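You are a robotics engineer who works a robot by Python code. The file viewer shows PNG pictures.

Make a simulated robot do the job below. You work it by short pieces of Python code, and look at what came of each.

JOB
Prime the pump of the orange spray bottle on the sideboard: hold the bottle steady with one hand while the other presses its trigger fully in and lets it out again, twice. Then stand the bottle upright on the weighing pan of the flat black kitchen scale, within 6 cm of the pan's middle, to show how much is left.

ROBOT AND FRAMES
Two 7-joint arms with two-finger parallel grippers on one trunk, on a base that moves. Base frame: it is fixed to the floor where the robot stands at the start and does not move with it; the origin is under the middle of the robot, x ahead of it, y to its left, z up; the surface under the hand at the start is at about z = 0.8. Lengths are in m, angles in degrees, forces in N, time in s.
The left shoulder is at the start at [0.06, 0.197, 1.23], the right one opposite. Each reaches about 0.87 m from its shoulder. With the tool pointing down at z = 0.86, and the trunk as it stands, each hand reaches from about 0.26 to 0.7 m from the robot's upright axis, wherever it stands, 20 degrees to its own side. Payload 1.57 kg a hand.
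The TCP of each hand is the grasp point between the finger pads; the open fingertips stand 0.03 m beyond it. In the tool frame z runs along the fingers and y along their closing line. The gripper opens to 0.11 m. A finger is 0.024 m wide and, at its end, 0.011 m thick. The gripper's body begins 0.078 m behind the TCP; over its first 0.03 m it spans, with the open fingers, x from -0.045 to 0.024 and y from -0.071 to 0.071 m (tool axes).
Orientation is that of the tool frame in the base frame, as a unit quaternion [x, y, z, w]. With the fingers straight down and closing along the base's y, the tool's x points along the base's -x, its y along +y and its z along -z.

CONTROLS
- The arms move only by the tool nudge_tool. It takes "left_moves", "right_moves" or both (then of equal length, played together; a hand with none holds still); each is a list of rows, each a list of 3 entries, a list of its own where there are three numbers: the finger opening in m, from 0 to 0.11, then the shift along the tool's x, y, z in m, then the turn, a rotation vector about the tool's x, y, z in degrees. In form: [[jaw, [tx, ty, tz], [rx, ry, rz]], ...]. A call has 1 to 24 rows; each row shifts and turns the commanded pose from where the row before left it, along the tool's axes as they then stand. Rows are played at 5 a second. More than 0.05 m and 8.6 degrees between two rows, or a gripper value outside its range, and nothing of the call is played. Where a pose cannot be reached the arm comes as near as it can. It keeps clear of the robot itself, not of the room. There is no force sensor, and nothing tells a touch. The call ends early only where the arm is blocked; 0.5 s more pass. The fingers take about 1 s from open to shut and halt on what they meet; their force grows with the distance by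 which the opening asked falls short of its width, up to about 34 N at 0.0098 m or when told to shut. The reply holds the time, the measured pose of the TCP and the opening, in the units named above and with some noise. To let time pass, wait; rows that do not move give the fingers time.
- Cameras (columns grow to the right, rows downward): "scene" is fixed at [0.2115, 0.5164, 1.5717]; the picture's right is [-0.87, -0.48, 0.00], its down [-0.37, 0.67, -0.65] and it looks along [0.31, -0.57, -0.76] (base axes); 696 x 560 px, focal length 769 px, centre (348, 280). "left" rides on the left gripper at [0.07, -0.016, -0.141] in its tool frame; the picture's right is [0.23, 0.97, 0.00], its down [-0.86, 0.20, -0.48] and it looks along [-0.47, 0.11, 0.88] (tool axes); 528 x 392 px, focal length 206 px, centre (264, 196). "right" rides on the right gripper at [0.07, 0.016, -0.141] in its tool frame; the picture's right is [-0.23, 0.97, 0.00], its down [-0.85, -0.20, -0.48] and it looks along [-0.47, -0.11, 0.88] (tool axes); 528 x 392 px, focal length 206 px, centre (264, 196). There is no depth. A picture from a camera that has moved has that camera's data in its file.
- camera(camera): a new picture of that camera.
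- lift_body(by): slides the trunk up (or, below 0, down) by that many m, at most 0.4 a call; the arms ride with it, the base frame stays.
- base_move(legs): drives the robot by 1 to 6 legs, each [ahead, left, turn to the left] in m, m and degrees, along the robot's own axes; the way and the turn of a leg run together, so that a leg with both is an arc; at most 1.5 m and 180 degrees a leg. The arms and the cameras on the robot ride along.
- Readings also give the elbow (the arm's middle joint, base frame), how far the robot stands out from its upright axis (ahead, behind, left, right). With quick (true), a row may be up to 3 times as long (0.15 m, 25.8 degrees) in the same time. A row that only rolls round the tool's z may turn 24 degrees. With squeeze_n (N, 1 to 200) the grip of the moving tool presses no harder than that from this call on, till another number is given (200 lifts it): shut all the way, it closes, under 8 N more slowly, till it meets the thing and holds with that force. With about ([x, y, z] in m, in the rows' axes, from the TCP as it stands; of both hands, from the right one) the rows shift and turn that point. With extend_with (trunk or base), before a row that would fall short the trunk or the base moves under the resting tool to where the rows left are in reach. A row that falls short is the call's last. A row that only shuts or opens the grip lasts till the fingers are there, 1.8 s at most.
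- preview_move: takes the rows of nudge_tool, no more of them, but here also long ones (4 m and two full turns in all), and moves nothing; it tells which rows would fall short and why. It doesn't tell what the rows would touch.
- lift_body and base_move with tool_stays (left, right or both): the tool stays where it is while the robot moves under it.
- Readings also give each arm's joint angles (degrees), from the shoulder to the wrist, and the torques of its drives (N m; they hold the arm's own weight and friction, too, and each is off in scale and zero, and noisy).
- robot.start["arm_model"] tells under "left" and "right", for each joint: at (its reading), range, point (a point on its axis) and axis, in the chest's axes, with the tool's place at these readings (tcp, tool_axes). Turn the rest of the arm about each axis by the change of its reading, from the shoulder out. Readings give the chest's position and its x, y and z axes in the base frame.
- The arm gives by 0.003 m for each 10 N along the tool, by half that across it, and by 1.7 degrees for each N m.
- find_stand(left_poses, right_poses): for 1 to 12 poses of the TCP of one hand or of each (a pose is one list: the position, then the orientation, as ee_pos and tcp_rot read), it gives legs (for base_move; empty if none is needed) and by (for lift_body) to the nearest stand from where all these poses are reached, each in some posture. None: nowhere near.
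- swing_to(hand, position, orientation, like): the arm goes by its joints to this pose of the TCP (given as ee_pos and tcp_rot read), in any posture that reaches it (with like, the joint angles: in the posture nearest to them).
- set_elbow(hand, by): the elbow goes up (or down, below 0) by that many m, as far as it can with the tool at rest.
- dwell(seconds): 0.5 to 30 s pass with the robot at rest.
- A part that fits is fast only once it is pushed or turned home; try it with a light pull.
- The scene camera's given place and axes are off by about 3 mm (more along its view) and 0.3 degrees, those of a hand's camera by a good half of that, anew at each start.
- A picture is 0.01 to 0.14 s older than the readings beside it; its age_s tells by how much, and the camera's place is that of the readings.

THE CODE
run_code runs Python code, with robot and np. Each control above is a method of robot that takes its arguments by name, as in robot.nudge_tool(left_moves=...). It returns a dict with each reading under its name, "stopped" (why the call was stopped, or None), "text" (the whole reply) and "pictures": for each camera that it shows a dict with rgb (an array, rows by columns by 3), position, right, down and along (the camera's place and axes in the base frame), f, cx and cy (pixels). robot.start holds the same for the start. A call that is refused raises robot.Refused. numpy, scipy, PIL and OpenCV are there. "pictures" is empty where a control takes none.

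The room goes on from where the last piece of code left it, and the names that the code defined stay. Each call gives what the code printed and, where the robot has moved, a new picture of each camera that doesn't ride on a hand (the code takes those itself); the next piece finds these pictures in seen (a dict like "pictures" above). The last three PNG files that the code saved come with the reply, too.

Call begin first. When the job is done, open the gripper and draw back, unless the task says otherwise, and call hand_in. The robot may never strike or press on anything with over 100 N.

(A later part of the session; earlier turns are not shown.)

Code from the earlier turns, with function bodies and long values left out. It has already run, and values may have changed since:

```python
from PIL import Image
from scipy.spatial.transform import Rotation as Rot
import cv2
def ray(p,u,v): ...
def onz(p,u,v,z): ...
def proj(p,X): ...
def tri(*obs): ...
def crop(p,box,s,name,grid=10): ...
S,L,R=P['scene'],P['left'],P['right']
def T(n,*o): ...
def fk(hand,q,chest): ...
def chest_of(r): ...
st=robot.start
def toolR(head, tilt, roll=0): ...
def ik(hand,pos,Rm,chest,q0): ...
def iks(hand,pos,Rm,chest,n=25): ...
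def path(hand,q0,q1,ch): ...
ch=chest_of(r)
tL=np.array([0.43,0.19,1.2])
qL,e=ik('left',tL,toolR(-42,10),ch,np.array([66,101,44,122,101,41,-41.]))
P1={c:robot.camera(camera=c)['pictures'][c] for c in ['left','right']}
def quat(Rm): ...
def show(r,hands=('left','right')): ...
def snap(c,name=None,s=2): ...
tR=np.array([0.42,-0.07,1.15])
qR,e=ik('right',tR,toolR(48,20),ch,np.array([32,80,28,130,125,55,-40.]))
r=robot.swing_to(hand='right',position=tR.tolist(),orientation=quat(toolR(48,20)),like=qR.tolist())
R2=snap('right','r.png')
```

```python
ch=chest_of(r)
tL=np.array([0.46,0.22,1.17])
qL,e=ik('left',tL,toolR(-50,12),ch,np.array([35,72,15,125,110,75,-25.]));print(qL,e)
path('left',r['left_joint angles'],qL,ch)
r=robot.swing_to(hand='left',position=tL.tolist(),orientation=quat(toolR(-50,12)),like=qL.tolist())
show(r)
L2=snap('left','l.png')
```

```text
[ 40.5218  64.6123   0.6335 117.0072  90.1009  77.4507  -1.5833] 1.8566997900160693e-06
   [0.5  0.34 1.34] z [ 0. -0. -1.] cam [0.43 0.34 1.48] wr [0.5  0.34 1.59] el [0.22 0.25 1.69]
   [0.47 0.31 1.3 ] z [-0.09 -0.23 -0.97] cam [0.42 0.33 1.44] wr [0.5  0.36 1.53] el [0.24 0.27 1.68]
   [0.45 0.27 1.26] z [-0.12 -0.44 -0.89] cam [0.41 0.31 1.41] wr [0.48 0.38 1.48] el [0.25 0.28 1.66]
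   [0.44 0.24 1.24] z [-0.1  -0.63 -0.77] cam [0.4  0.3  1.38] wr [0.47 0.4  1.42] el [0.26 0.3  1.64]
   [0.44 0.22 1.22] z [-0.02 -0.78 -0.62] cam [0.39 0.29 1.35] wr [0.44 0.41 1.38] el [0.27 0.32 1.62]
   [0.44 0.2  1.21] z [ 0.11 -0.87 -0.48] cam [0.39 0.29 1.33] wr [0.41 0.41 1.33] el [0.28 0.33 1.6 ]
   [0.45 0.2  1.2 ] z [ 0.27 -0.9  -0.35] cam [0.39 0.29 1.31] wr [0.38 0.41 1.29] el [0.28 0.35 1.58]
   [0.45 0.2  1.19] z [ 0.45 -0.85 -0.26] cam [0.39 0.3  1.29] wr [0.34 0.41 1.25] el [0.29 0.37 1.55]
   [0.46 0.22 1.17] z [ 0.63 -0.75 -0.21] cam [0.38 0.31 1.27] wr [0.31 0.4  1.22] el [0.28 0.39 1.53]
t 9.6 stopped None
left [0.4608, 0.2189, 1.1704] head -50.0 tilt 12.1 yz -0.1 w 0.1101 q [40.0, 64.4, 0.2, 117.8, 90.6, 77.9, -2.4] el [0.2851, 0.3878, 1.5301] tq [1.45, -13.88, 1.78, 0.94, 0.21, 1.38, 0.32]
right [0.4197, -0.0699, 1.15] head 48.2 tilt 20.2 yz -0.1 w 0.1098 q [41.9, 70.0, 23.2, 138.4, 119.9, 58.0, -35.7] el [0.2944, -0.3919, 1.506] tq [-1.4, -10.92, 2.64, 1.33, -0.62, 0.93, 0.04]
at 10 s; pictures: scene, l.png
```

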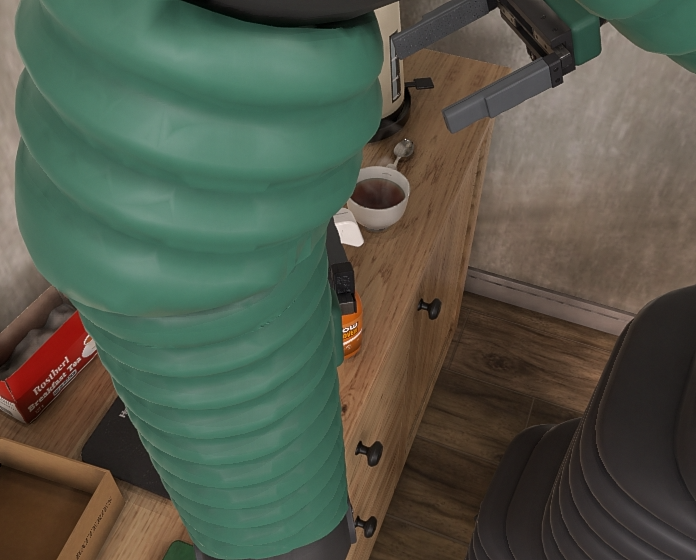

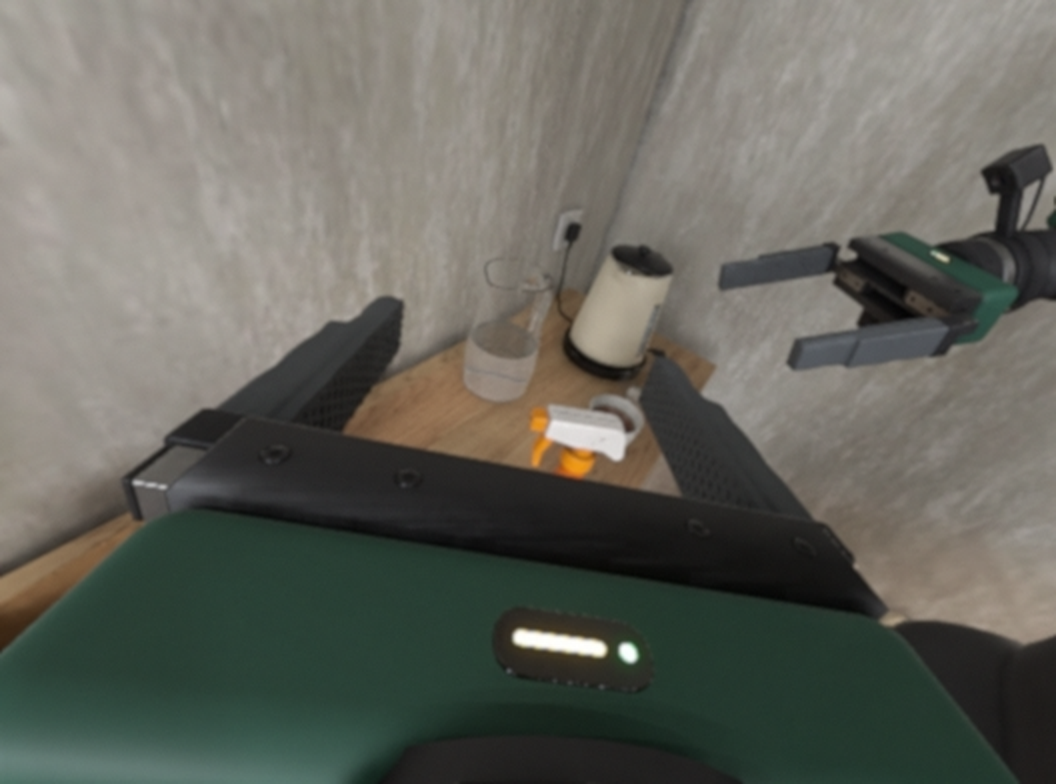

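```python
r=robot.lift_body(by=-0.2); show(r)
L3=snap('left','l.png'); R3=snap('right','r.png')
```

```text
t 12.8 stopped None
left [0.4588, 0.2186, 0.9699] head -50.0 tilt 12.1 yz -0.1 w 0.1101 q [39.9, 64.5, 0.1, 117.7, 90.7, 77.9, -2.4] el [0.2853, 0.3841, 1.3331] tq [1.08, -13.27, 1.61, 0.34, 0.04, 1.26, 0.36]
right [0.4189, -0.0693, 0.95] head 48.2 tilt 20.2 yz -0.1 w 0.1098 q [42.3, 70.2, 23.6, 138.4, 119.9, 57.6, -36.1] el [0.2941, -0.3913, 1.307] tq [-1.15, -11.11, 3.25, 1.52, -0.61, 0.88, 0.0]
at 13 s; pictures: scene, l.png, r.png
```

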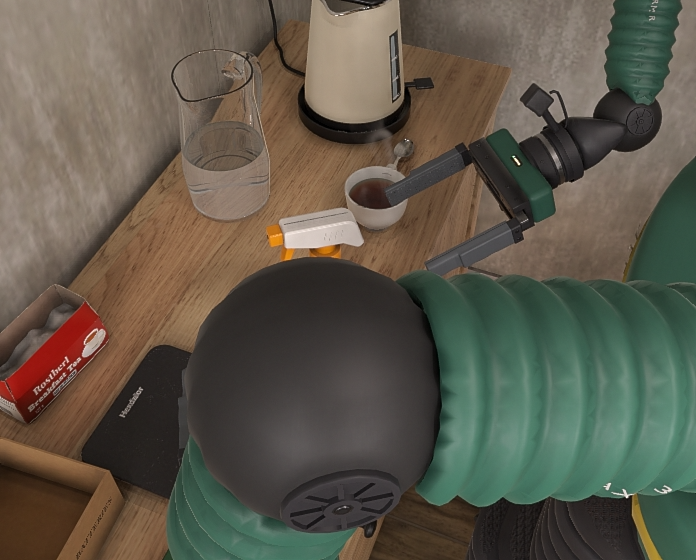

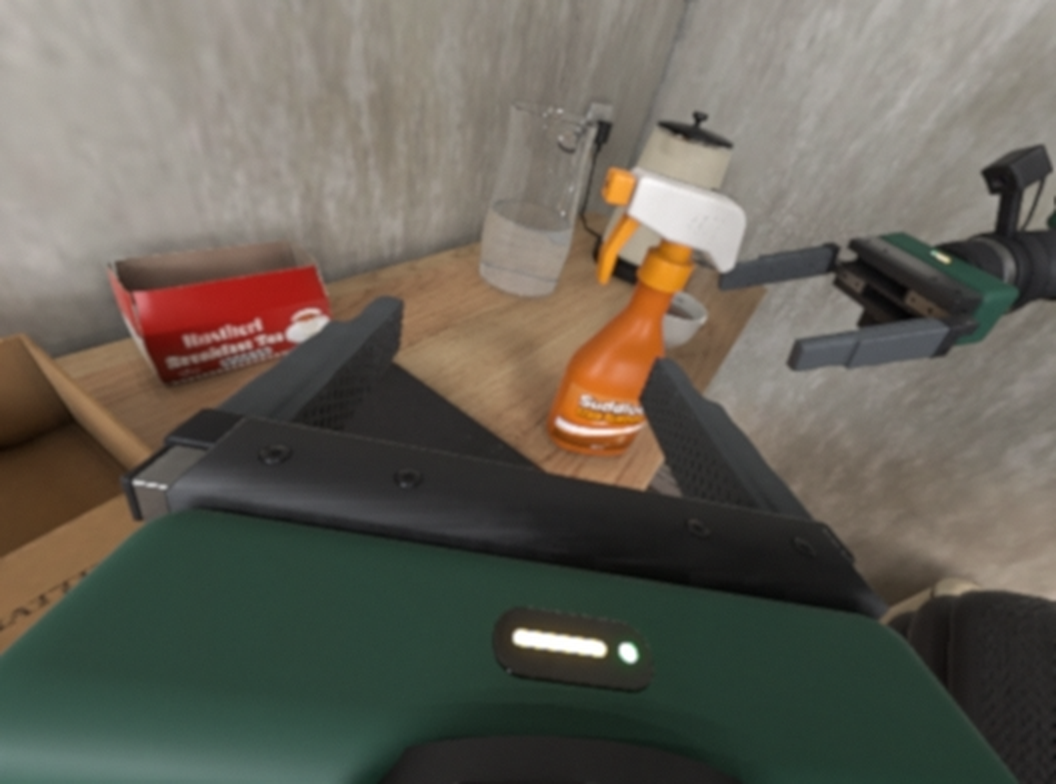

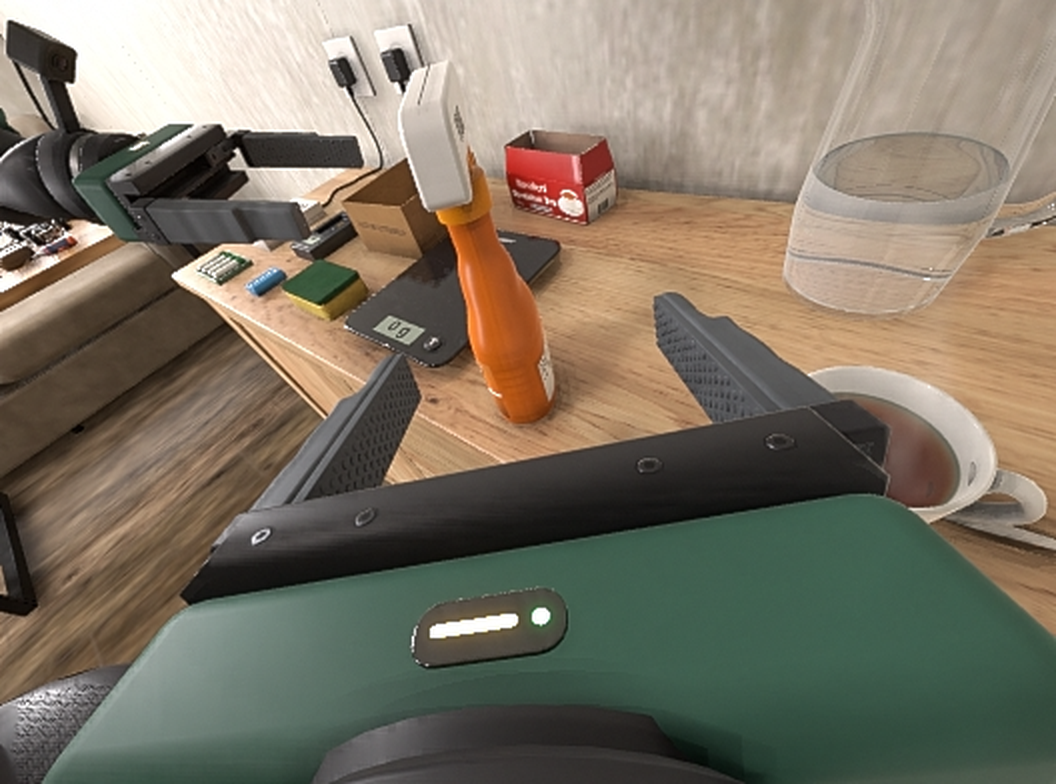

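```python
crop(R3,(185,20,295,220),6,'a.png')
crop(L3,(265,70,385,235),7,'b.png')
crop(R2,(205,150,305,240),10,'c.png')
```

```text
at 13 s; pictures: a.png, b.png, c.png
```

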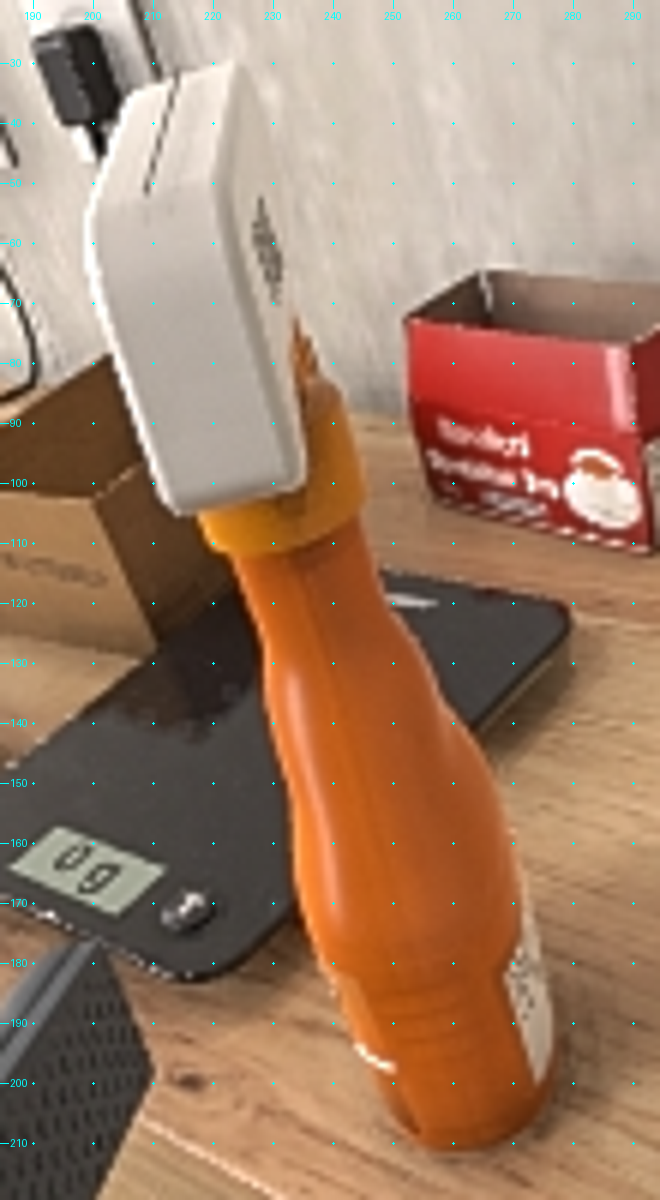

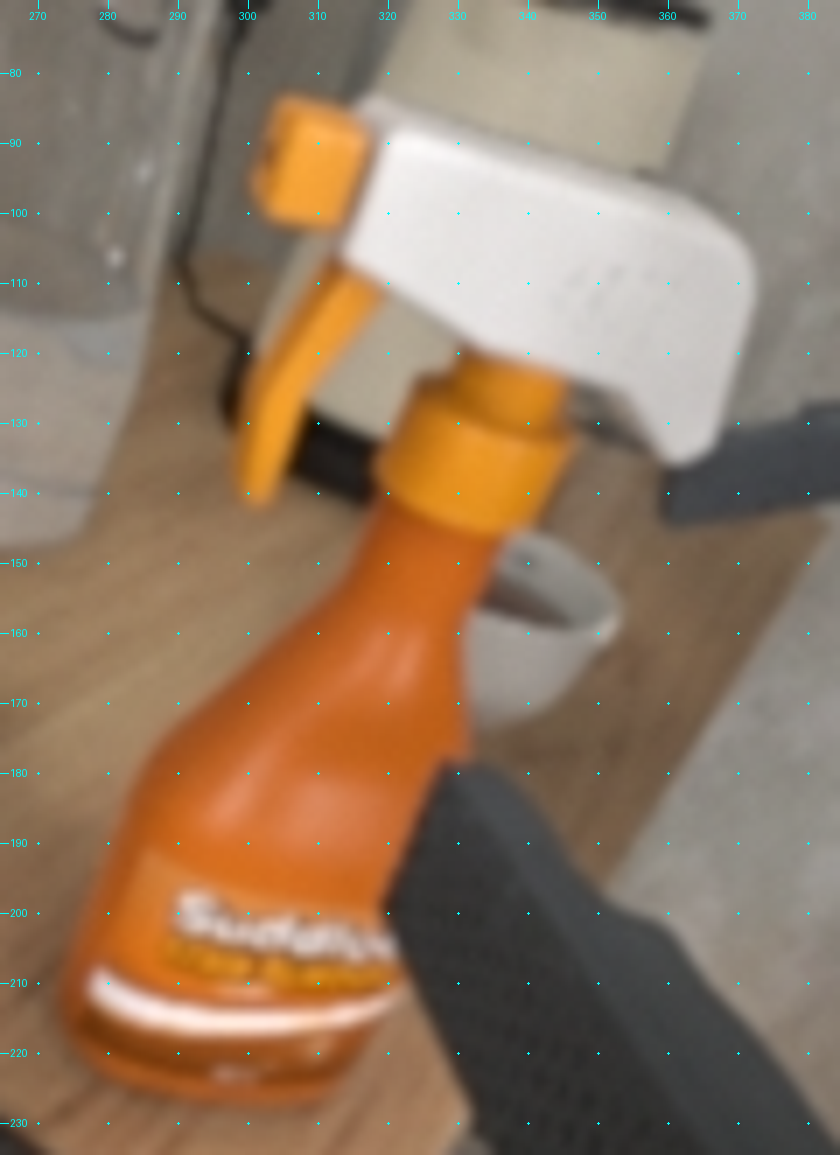

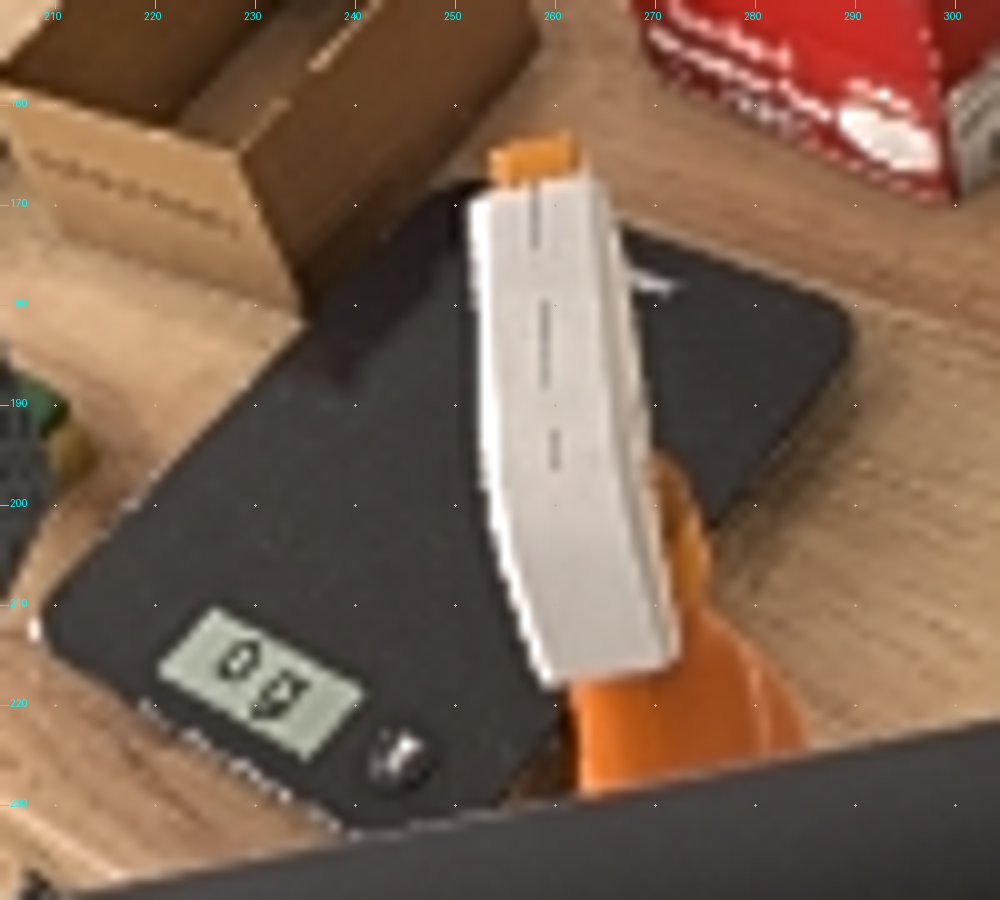

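```python
def ray(p,u,v):
    d=p['along']+p['right']*(u+.5-p['cx'])/p['f']+p['down']*(v+.5-p['cy'])/p['f']
    return np.array(p['position']),d/np.linalg.norm(d)
def proj(p,X):
    d=np.array(X)-p['position']; z=d@p['along']
    return np.stack([p['cx']-.5+p['f']*(d@p['right'])/z,p['cy']-.5+p['f']*(d@p['down'])/z],-1)
sf=T('seam front',(R,379.3,78.2),(L,34,109),(R2,258,168),(R3,213.7,32.5))
sr=T('seam rear',(R,327.7,39),(R2,260,196.5),(R3,208.8,52))
print(proj(S,sf),proj(S,sr),proj(L3,sf),proj(L3,sr))
nz=T('nozzle hole',(L3,302.7,91.8),(L,57.7,120.3))
tt=T('trig tip',(L3,301,141),(L,84.5,101))
tb=T('T button',(R,367.7,39),(L,173,82),(R2,244.3,225),(R3,215.7,171)); print(proj(S,tb))
kn=T('knot',(R,339,21),(L,156.5,53.5),(R3,215,199.5),(R2,208,238.5)); print(proj(S,kn))
lc=T('lcd corner',(R,382.5,42),(R2,241,218.7),(R3,212,164.5)); print(proj(S,lc))
d=sf-sr; print(np.degrees(np.arctan2(d[1],d[0])),np.linalg.norm(d))
def rect(p,o,u,v,ur,vr,name,ppm=4000,grid=0.01):
    from PIL import ImageDraw
    us=np.arange(ur[0],ur[1],1/ppm); vs=np.arange(vr[1],vr[0],-1/ppm)
    U,V=np.meshgrid(us,vs); X=np.array(o)+U[...,None]*np.array(u)+V[...,None]*np.array(v)
    px=proj(p,X).astype(np.float32)
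    im=Image.fromarray(cv2.remap(p['rgb'],px[...,0],px[...,1],cv2.INTER_CUBIC))
    d=ImageDraw.Draw(im)
    for a in np.arange(np.ceil(ur[0]/grid)*grid,ur[1],grid):
        x=(a-ur[0])*ppm; d.text((x-8,2),'%d'%round(a*1000),fill=(0,255,255))
        for b in np.arange(np.ceil(vr[0]/grid)*grid,vr[1],grid):
            y=(vr[1]-b)*ppm; d.ellipse([x-1,y-1,x+1,y+1],fill=(0,255,255))
    for b in np.arange(np.ceil(vr[0]/grid)*grid,vr[1],grid):
        d.text((2,(vr[1]-b)*ppm-5),'%d'%round(b*1000),fill=(0,255,255))
    if name: im.save(name)
    return im
u=np.r_[d[:2]/np.linalg.norm(d[:2]),0]; o=np.r_[sr[:2],0]
rect(L3,o,u,[0,0,1],(-0.05,0.11),(0.77,1.05),'a.png')
rect(S,o,u,[0,0,1],(-0.05,0.11),(0.77,1.05),'b.png')
rect(R3,o+u*0.02,[u[1],-u[0],0],[0,0,1],(-0.06,0.06),(0.75,1.05),'c.png')
```

```text
seam front [0.5182 0.0754 1.0248] [array([-0.3,  0. ]), array([ 0.3, -0.1]), array([-1.2,  0.3]), array([ 2.1, -0.9])]
seam rear [0.4734 0.0271 1.0221] [array([-0.4,  0.4]), array([-1.1,  0.2]), array([ 1.5, -0.3])]
[292.3544 226.0788] [355.3074 213.3036] [320.3118  83.4096] [367.8374  97.7127]
nozzle hole [0.5305 0.0872 1.0117] [array([0.1, 0. ]), array([0.1, 0.1])]
trig tip [0.5136 0.0792 0.9533] [array([-0., -0.]), array([-0., -0.])]
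T button [0.4719 0.1522 0.8183] [array([-0.1,  0.9]), array([-0.4,  0.7]), array([-1. ,  0.5]), array([0.3, 0.1])]
[301.6657 412.5464]
knot [0.4188 0.1246 0.832 ] [array([ 14.8, -17.9]), array([-2.1, -7.9]), array([-16., -10.]), array([25.8,  4.8])]
[355.1426 407.3171]
lcd corner [0.4816 0.1769 0.8174] [array([-0.8,  0.7]), array([-1., -0.]), array([ 0.7, -0.2])]
[282.632  426.2679]
47.21177494763445 0.06593905350971564
at 13 s; pictures: a.png, b.png, c.png
```

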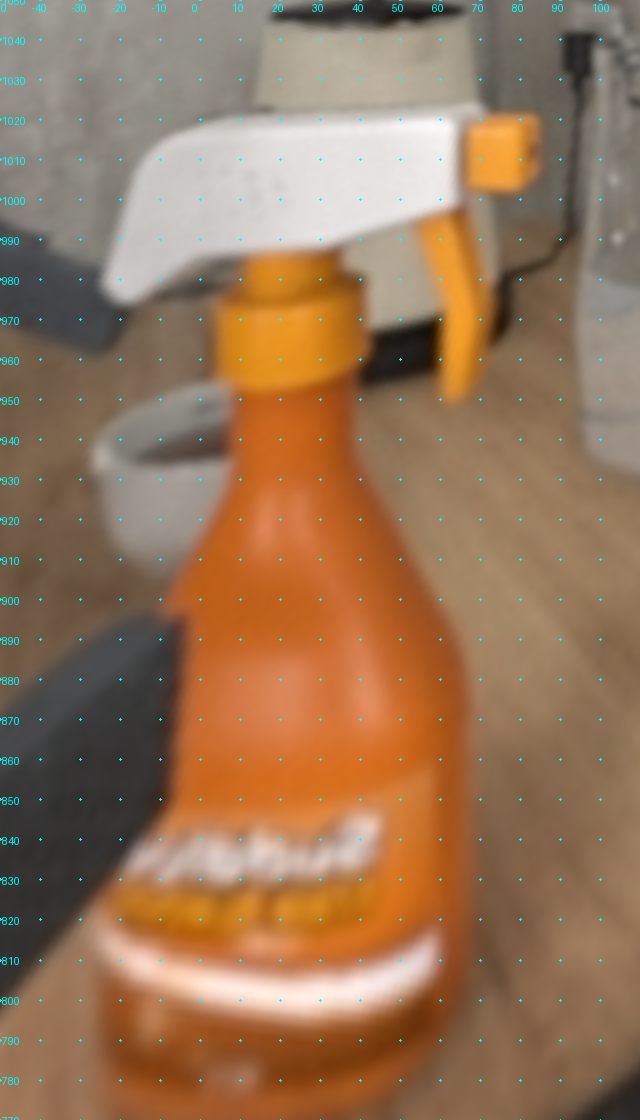

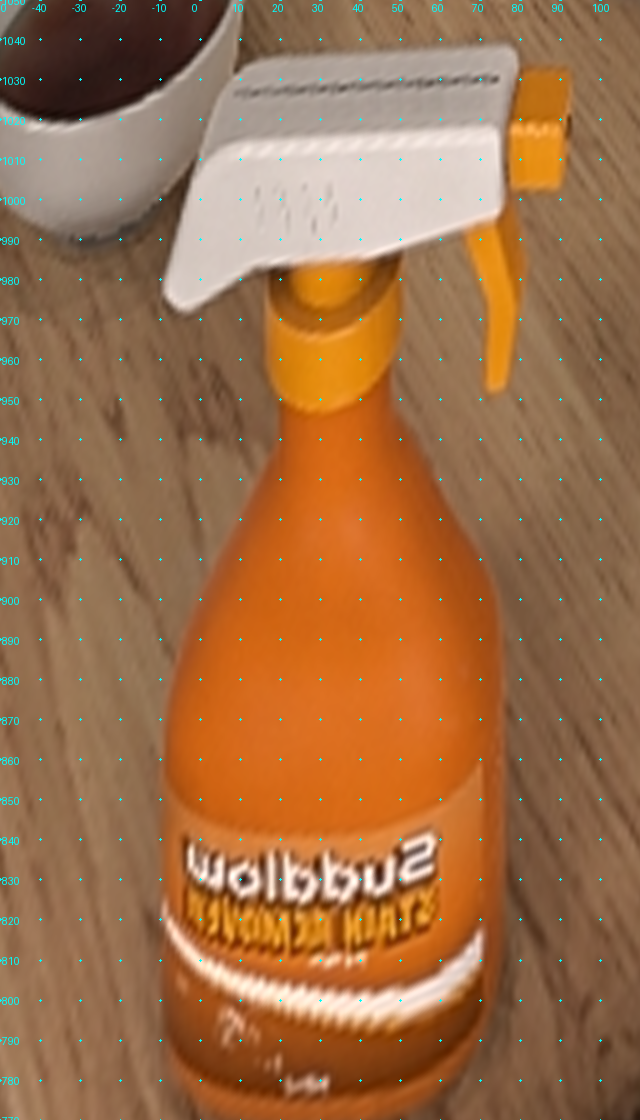

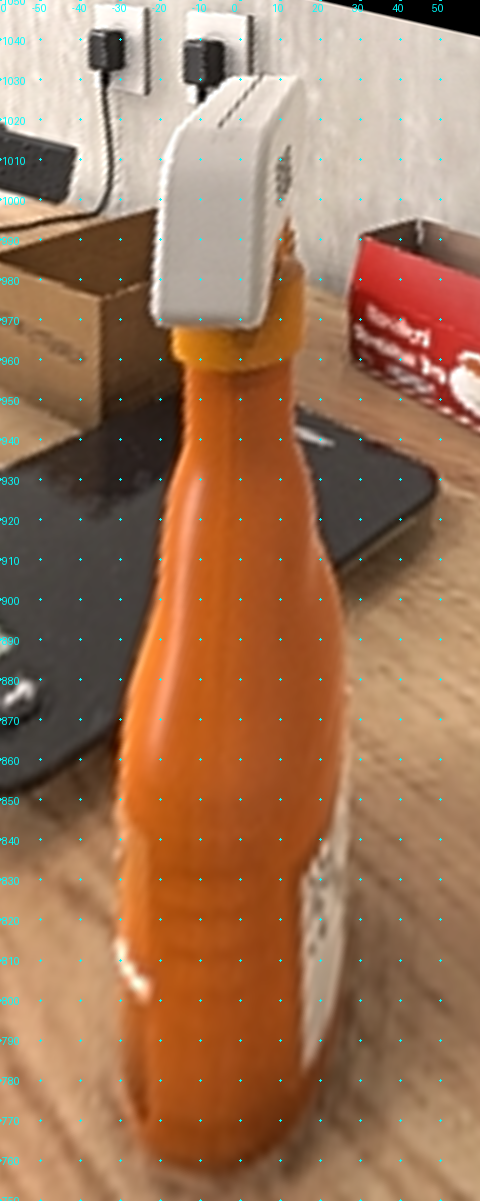

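```python
B=o+u*0.022; print(B)
rect(P1['right'],[0,0,0.80],[0,-1,0],[1,0,0],(-0.45,0.35),(0.33,0.9),'a.png',ppm=1400,grid=0.05)
rect(R,[0,0,0.818],[0,-1,0],[1,0,0],(-0.35,-0.05),(0.40,0.72),'b.png',ppm=2800,grid=0.02)
rect(L,[0,0,0.818],[0,-1,0],[1,0,0],(-0.35,-0.05),(0.40,0.72),'c.png',ppm=2800,grid=0.02)
T('sideboard corner',(P1['right'],92,134),(R,28,151))
T('knot',(R,339,21),(L,156.5,53.5),(P1['left'],189.5,63))
T('box corner',(R2,234.5,181),(R3,210,128.5),(R,478,158))
```

```text
[0.4884 0.0432 0.    ]
sideboard corner [ 0.507  -0.5993  0.8069] [array([-0.3, -0.5]), array([0.5, 0.7])]
knot [0.4304 0.1119 0.7955] [array([-0.1, -0.4]), array([0. , 0.4]), array([ 0.1, -0. ])]
box corner [0.644  0.3697 0.7951] [array([  4.9, -14.9]), array([ 10.4, -13. ]), array([-11. , -47.5])]
at 13 s; pictures: a.png, b.png, c.png
```

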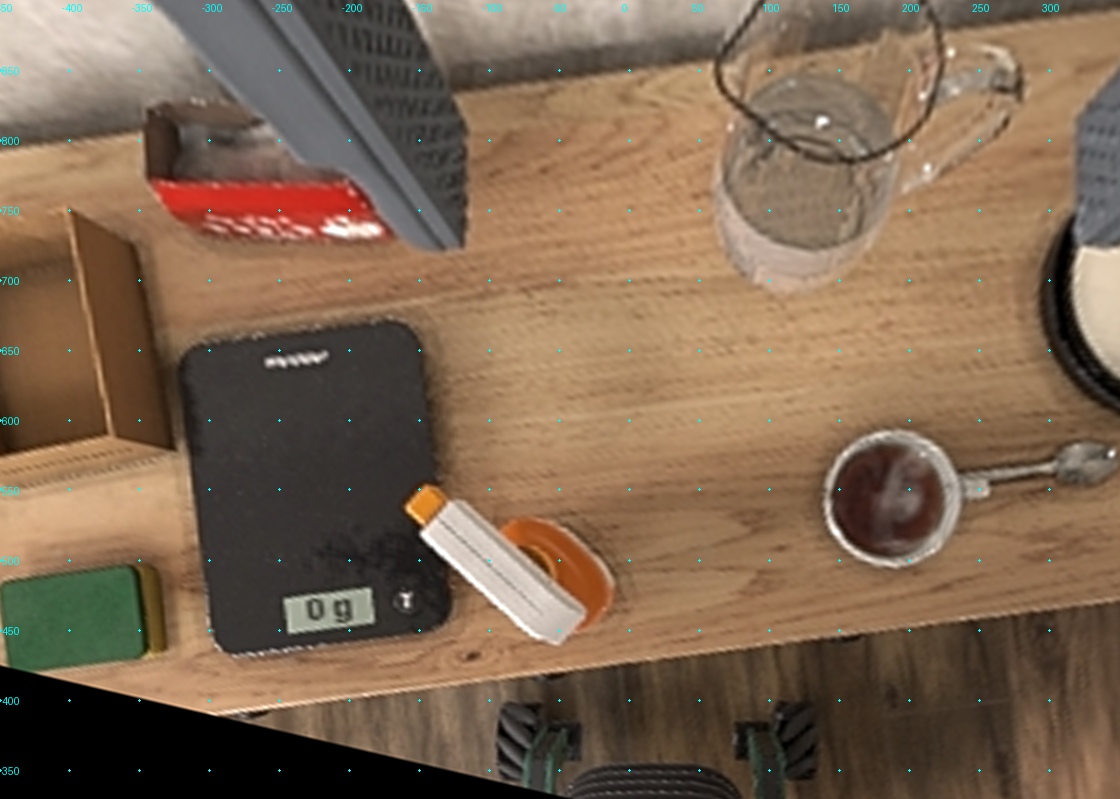

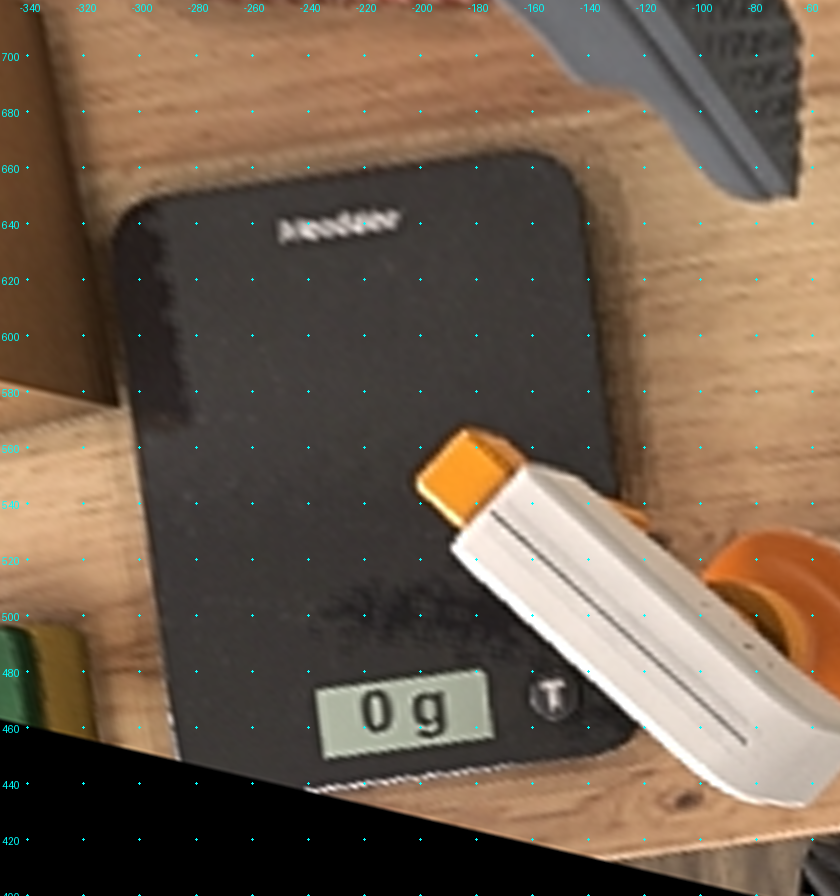

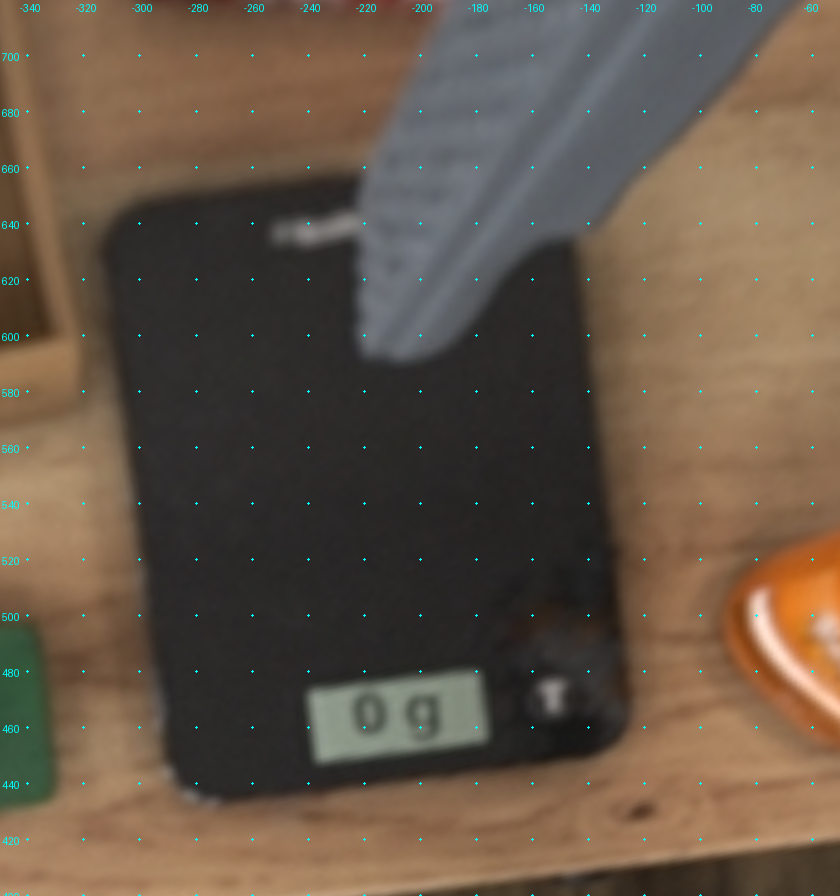

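```python
from scipy.spatial.transform import Slerp
state={'r':r}
def pose(h,rr=None):
    rr=rr or state['r']
    return np.array(rr[h+'_ee_pos']),Rot.from_quat(rr[h+'_tcp_rot']).as_matrix()
def rows_to(p0,R0,p1,R1,jaw,step=0.02,rstep=5,n=None):
    p1=np.array(p1,float); rv=Rot.from_matrix(R0.T@R1).as_rotvec()
    n=n or max(1,int(np.ceil(max(np.linalg.norm(p1-p0)/step,np.degrees(np.linalg.norm(rv))/rstep))))
    rows=[];Rc=R0.copy()
    for i in range(n):
        rows.append([float(jaw),(Rc.T@(p1-p0)/n).tolist(),np.degrees(rv/n).tolist()])
        Rc=Rc@Rot.from_rotvec(rv/n).as_matrix()
    return rows
def play(h,rows,**k):
    rr=robot.nudge_tool(**{h+'_moves':rows},**k); state['r']=rr
    if rr['stopped']: print('STOPPED',rr['stopped'],rr['text'][:400])
    return rr
def go(h,p1,R1,jaw,step=0.02,rstep=5,**k):
    p0,R0=pose(h)
    if R1 is None: R1=R0
    rows=rows_to(p0,R0,p1,R1,jaw,step,rstep)
    for i in range(0,len(rows),24):
        rr=play(h,rows[i:i+24],**k)
        if rr['stopped']: break
    return rr
HB=47.2
Rg=toolR(HB,15); G=np.array([B[0],B[1],0.862])
rr=go('left',[0.47,0.27,0.98],toolR(-70,5),0.11); show(rr,['left'])
rr=go('right',G-Rg[:,2]*0.10,Rg,0.11); show(rr,['right'])
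R4=snap('right','r.png'); L4=snap('left','l.png')
```

```text
t 15.0 stopped None
left [0.4717, 0.2709, 0.9793] head -69.8 tilt 4.9 yz 0.2 w 0.1101 q [40.8, 74.1, -2.4, 86.8, 69.0, 94.3, 17.1] el [0.2904, 0.3991, 1.2842] tq [0.81, -17.03, 1.7, -0.99, 0.57, 1.24, 0.36]
t 16.9 stopped None
right [0.4235, -0.0276, 0.8897] head 47.0 tilt 15.1 yz 0.1 w 0.1098 q [37.1, 88.8, 22.8, 126.2, 119.0, 64.1, -42.3] el [0.3157, -0.3749, 1.2047] tq [-1.12, -11.17, 2.91, 1.84, -0.72, 0.87, 0.06]
at 17 s; pictures: scene, r.png, l.png
```

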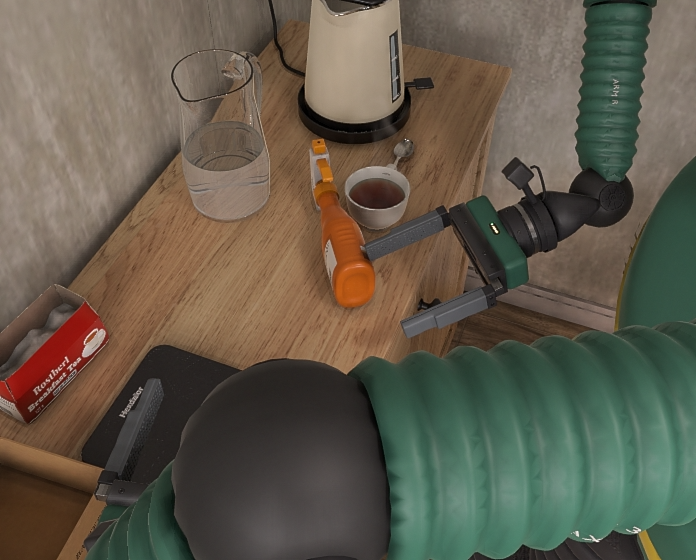

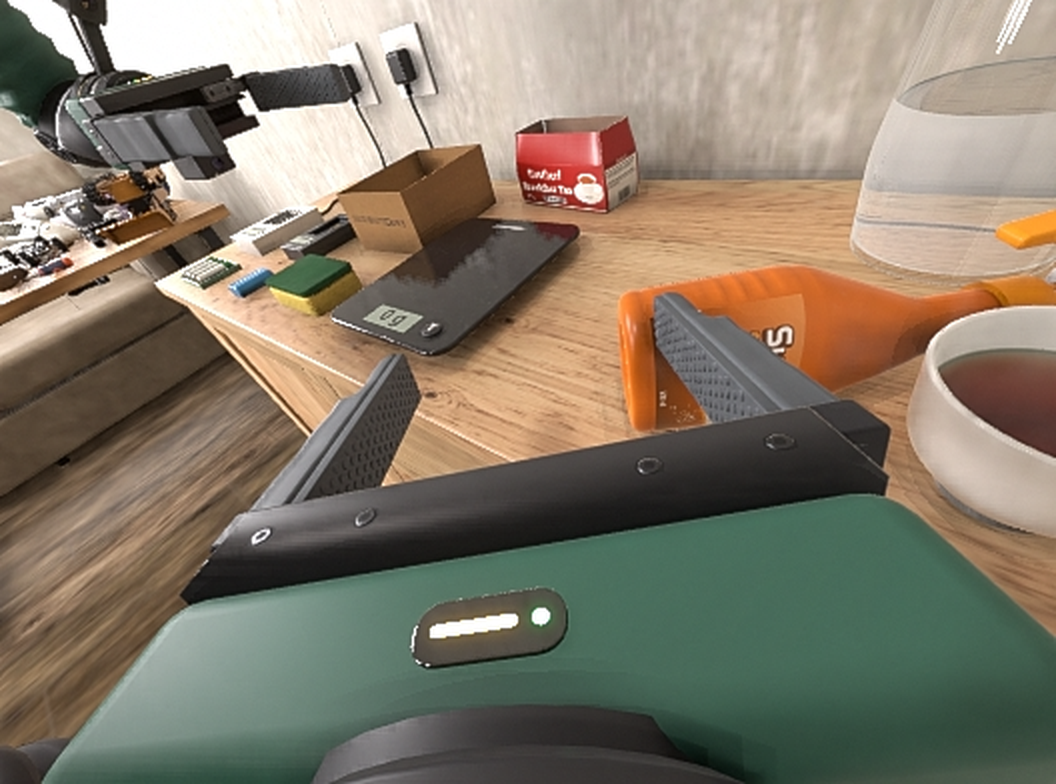

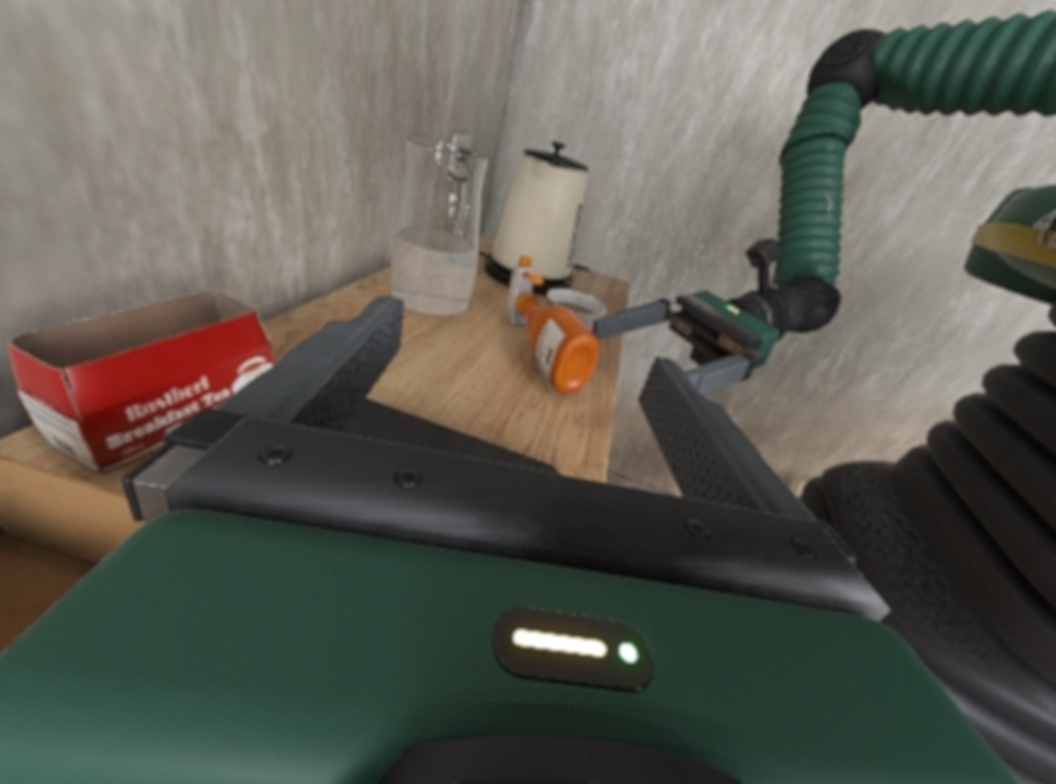

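```python
S4=seen['scene']
rr=robot.dwell(seconds=1.5); state['r']=rr; show(rr)
S5=snap('scene'); R5=snap('right'); L5=snap('left')
crop(S5,(270,120,450,330),5,'a.png',grid=20)
crop(L5,(225,110,345,215),8,'b.png')
df=np.abs(S5['rgb'].astype(int)-S4['rgb'].astype(int)).max(2); df0=np.abs(S5['rgb'].astype(int)-S['rgb'].astype(int)).max(2)
Image.fromarray(np.clip(np.hstack([df,df0])*3,0,255).astype(np.uint8)).save('c.png')
```

```text
t 18.4 stopped None
left [0.472, 0.2713, 0.9796] head -69.7 tilt 4.9 yz 0.3 w 0.1101 q [40.8, 74.0, -2.4, 86.8, 69.0, 94.3, 17.1] el [0.2904, 0.3991, 1.2842] tq [0.95, -16.38, 1.85, -0.63, 0.56, 1.23, 0.28]
right [0.4236, -0.0279, 0.8897] head 47.0 tilt 15.1 yz 0.1 w 0.1098 q [37.1, 88.8, 22.7, 126.1, 119.0, 64.1, -42.3] el [0.3157, -0.3749, 1.2047] tq [-1.5, -10.51, 3.23, 1.82, -0.71, 0.81, 0.06]
at 18 s; pictures: scene, a.png, b.png, c.png
```

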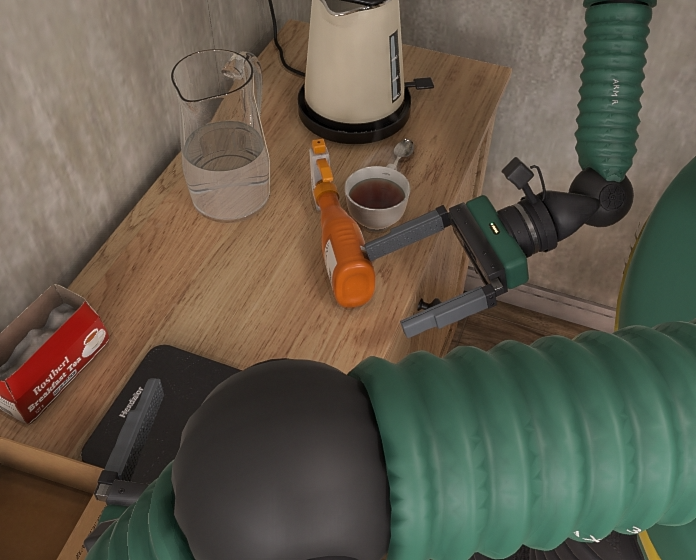

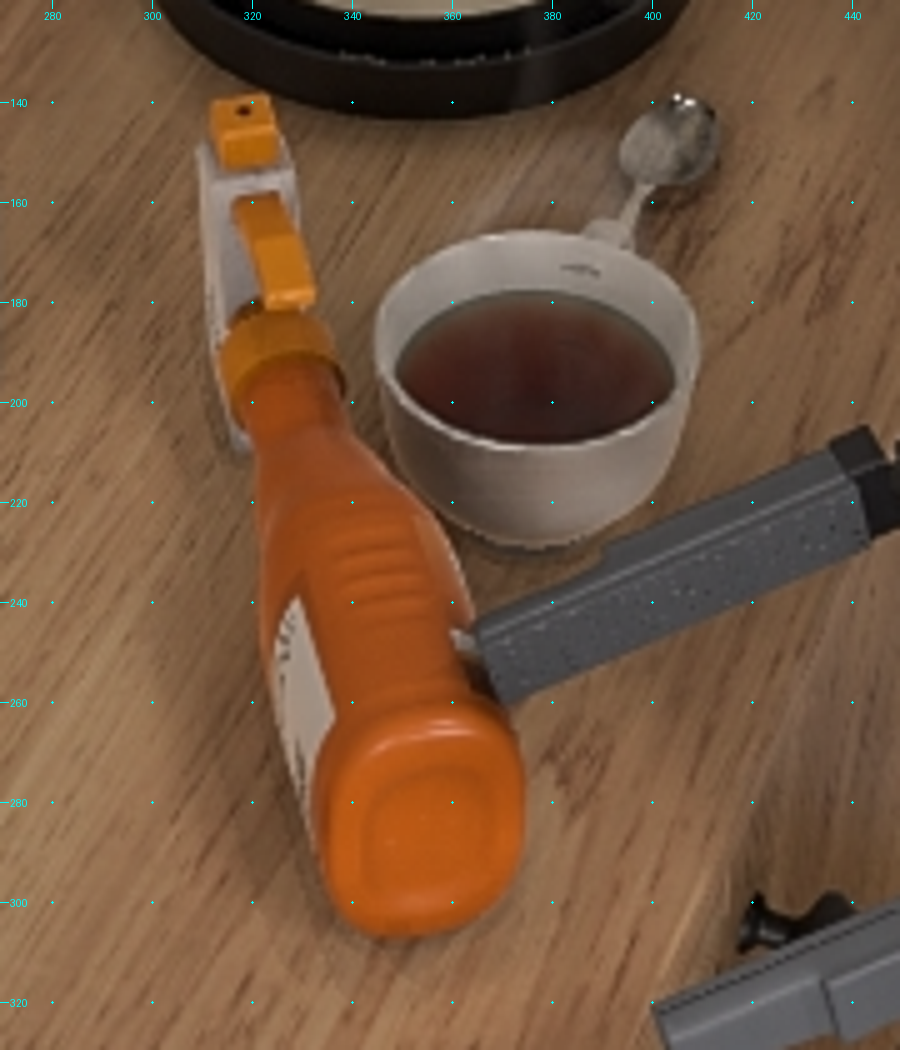

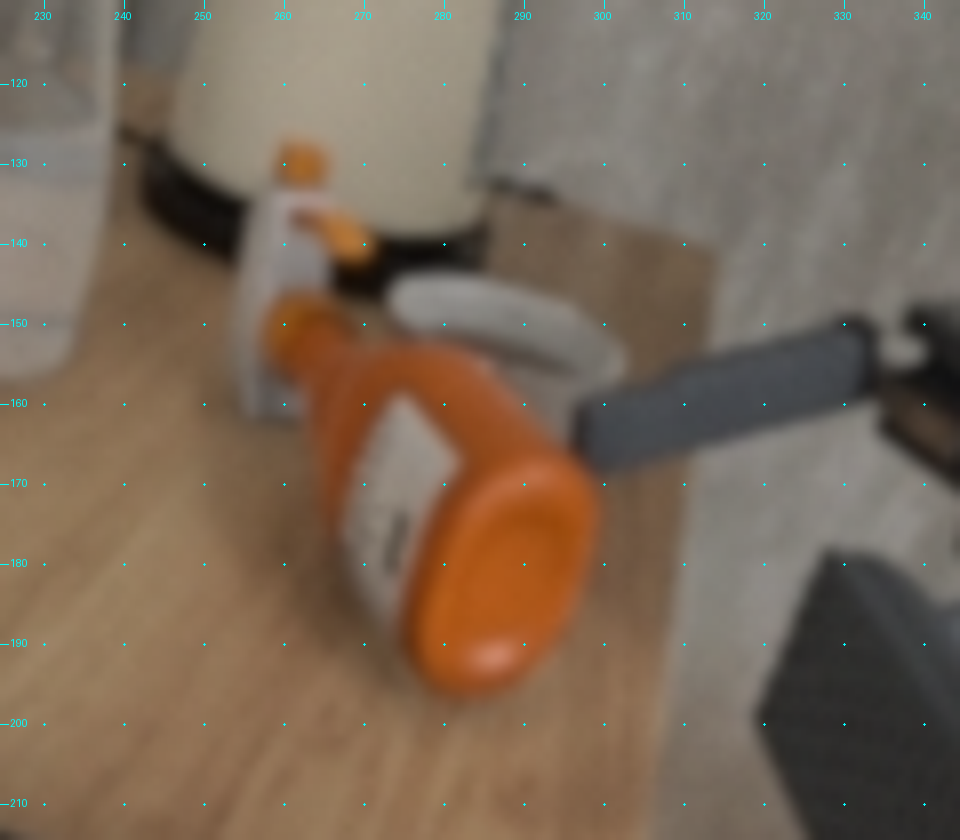

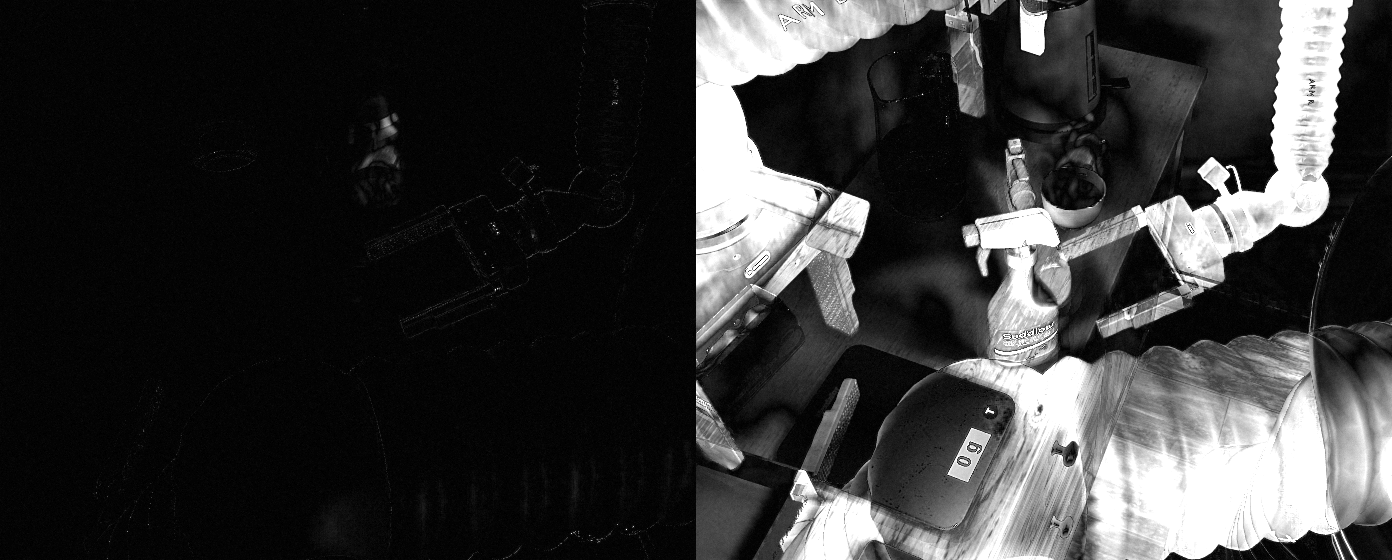

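```python
p0,R0=pose('right')
rr=go('right',p0-R0[:,2]*0.05,None,0.11,step=0.008); show(rr,['right'])
S6=snap('scene'); R6=snap('right','r.png')
p0,R0=pose('right')
rr=go('right',[0.385,-0.12,0.98],toolR(40,20),0.11); show(rr,['right'])
S7=snap('scene'); R7=snap('right','r2.png')
crop(S7,(270,120,450,330),5,'a.png',grid=20)
```

```text
t 20.2 stopped None
right [0.3908, -0.0651, 0.9021] head 47.0 tilt 15.1 yz 0.1 w 0.1098 q [42.2, 85.7, 16.9, 131.8, 112.3, 66.6, -42.2] el [0.2951, -0.3988, 1.2179] tq [-1.66, -10.18, 2.97, 2.49, -0.77, 0.92, 0.1]
t 21.9 stopped None
right [0.3872, -0.1149, 0.9705] head 40.7 tilt 19.3 yz -0.1 w 0.1098 q [48.8, 67.8, 17.2, 146.8, 116.9, 65.6, -39.2] el [0.2639, -0.4147, 1.3166] tq [-2.16, -9.56, 1.93, 2.19, -0.65, 0.83, 0.1]
at 22 s; pictures: scene, r.png, r2.png, a.png
```

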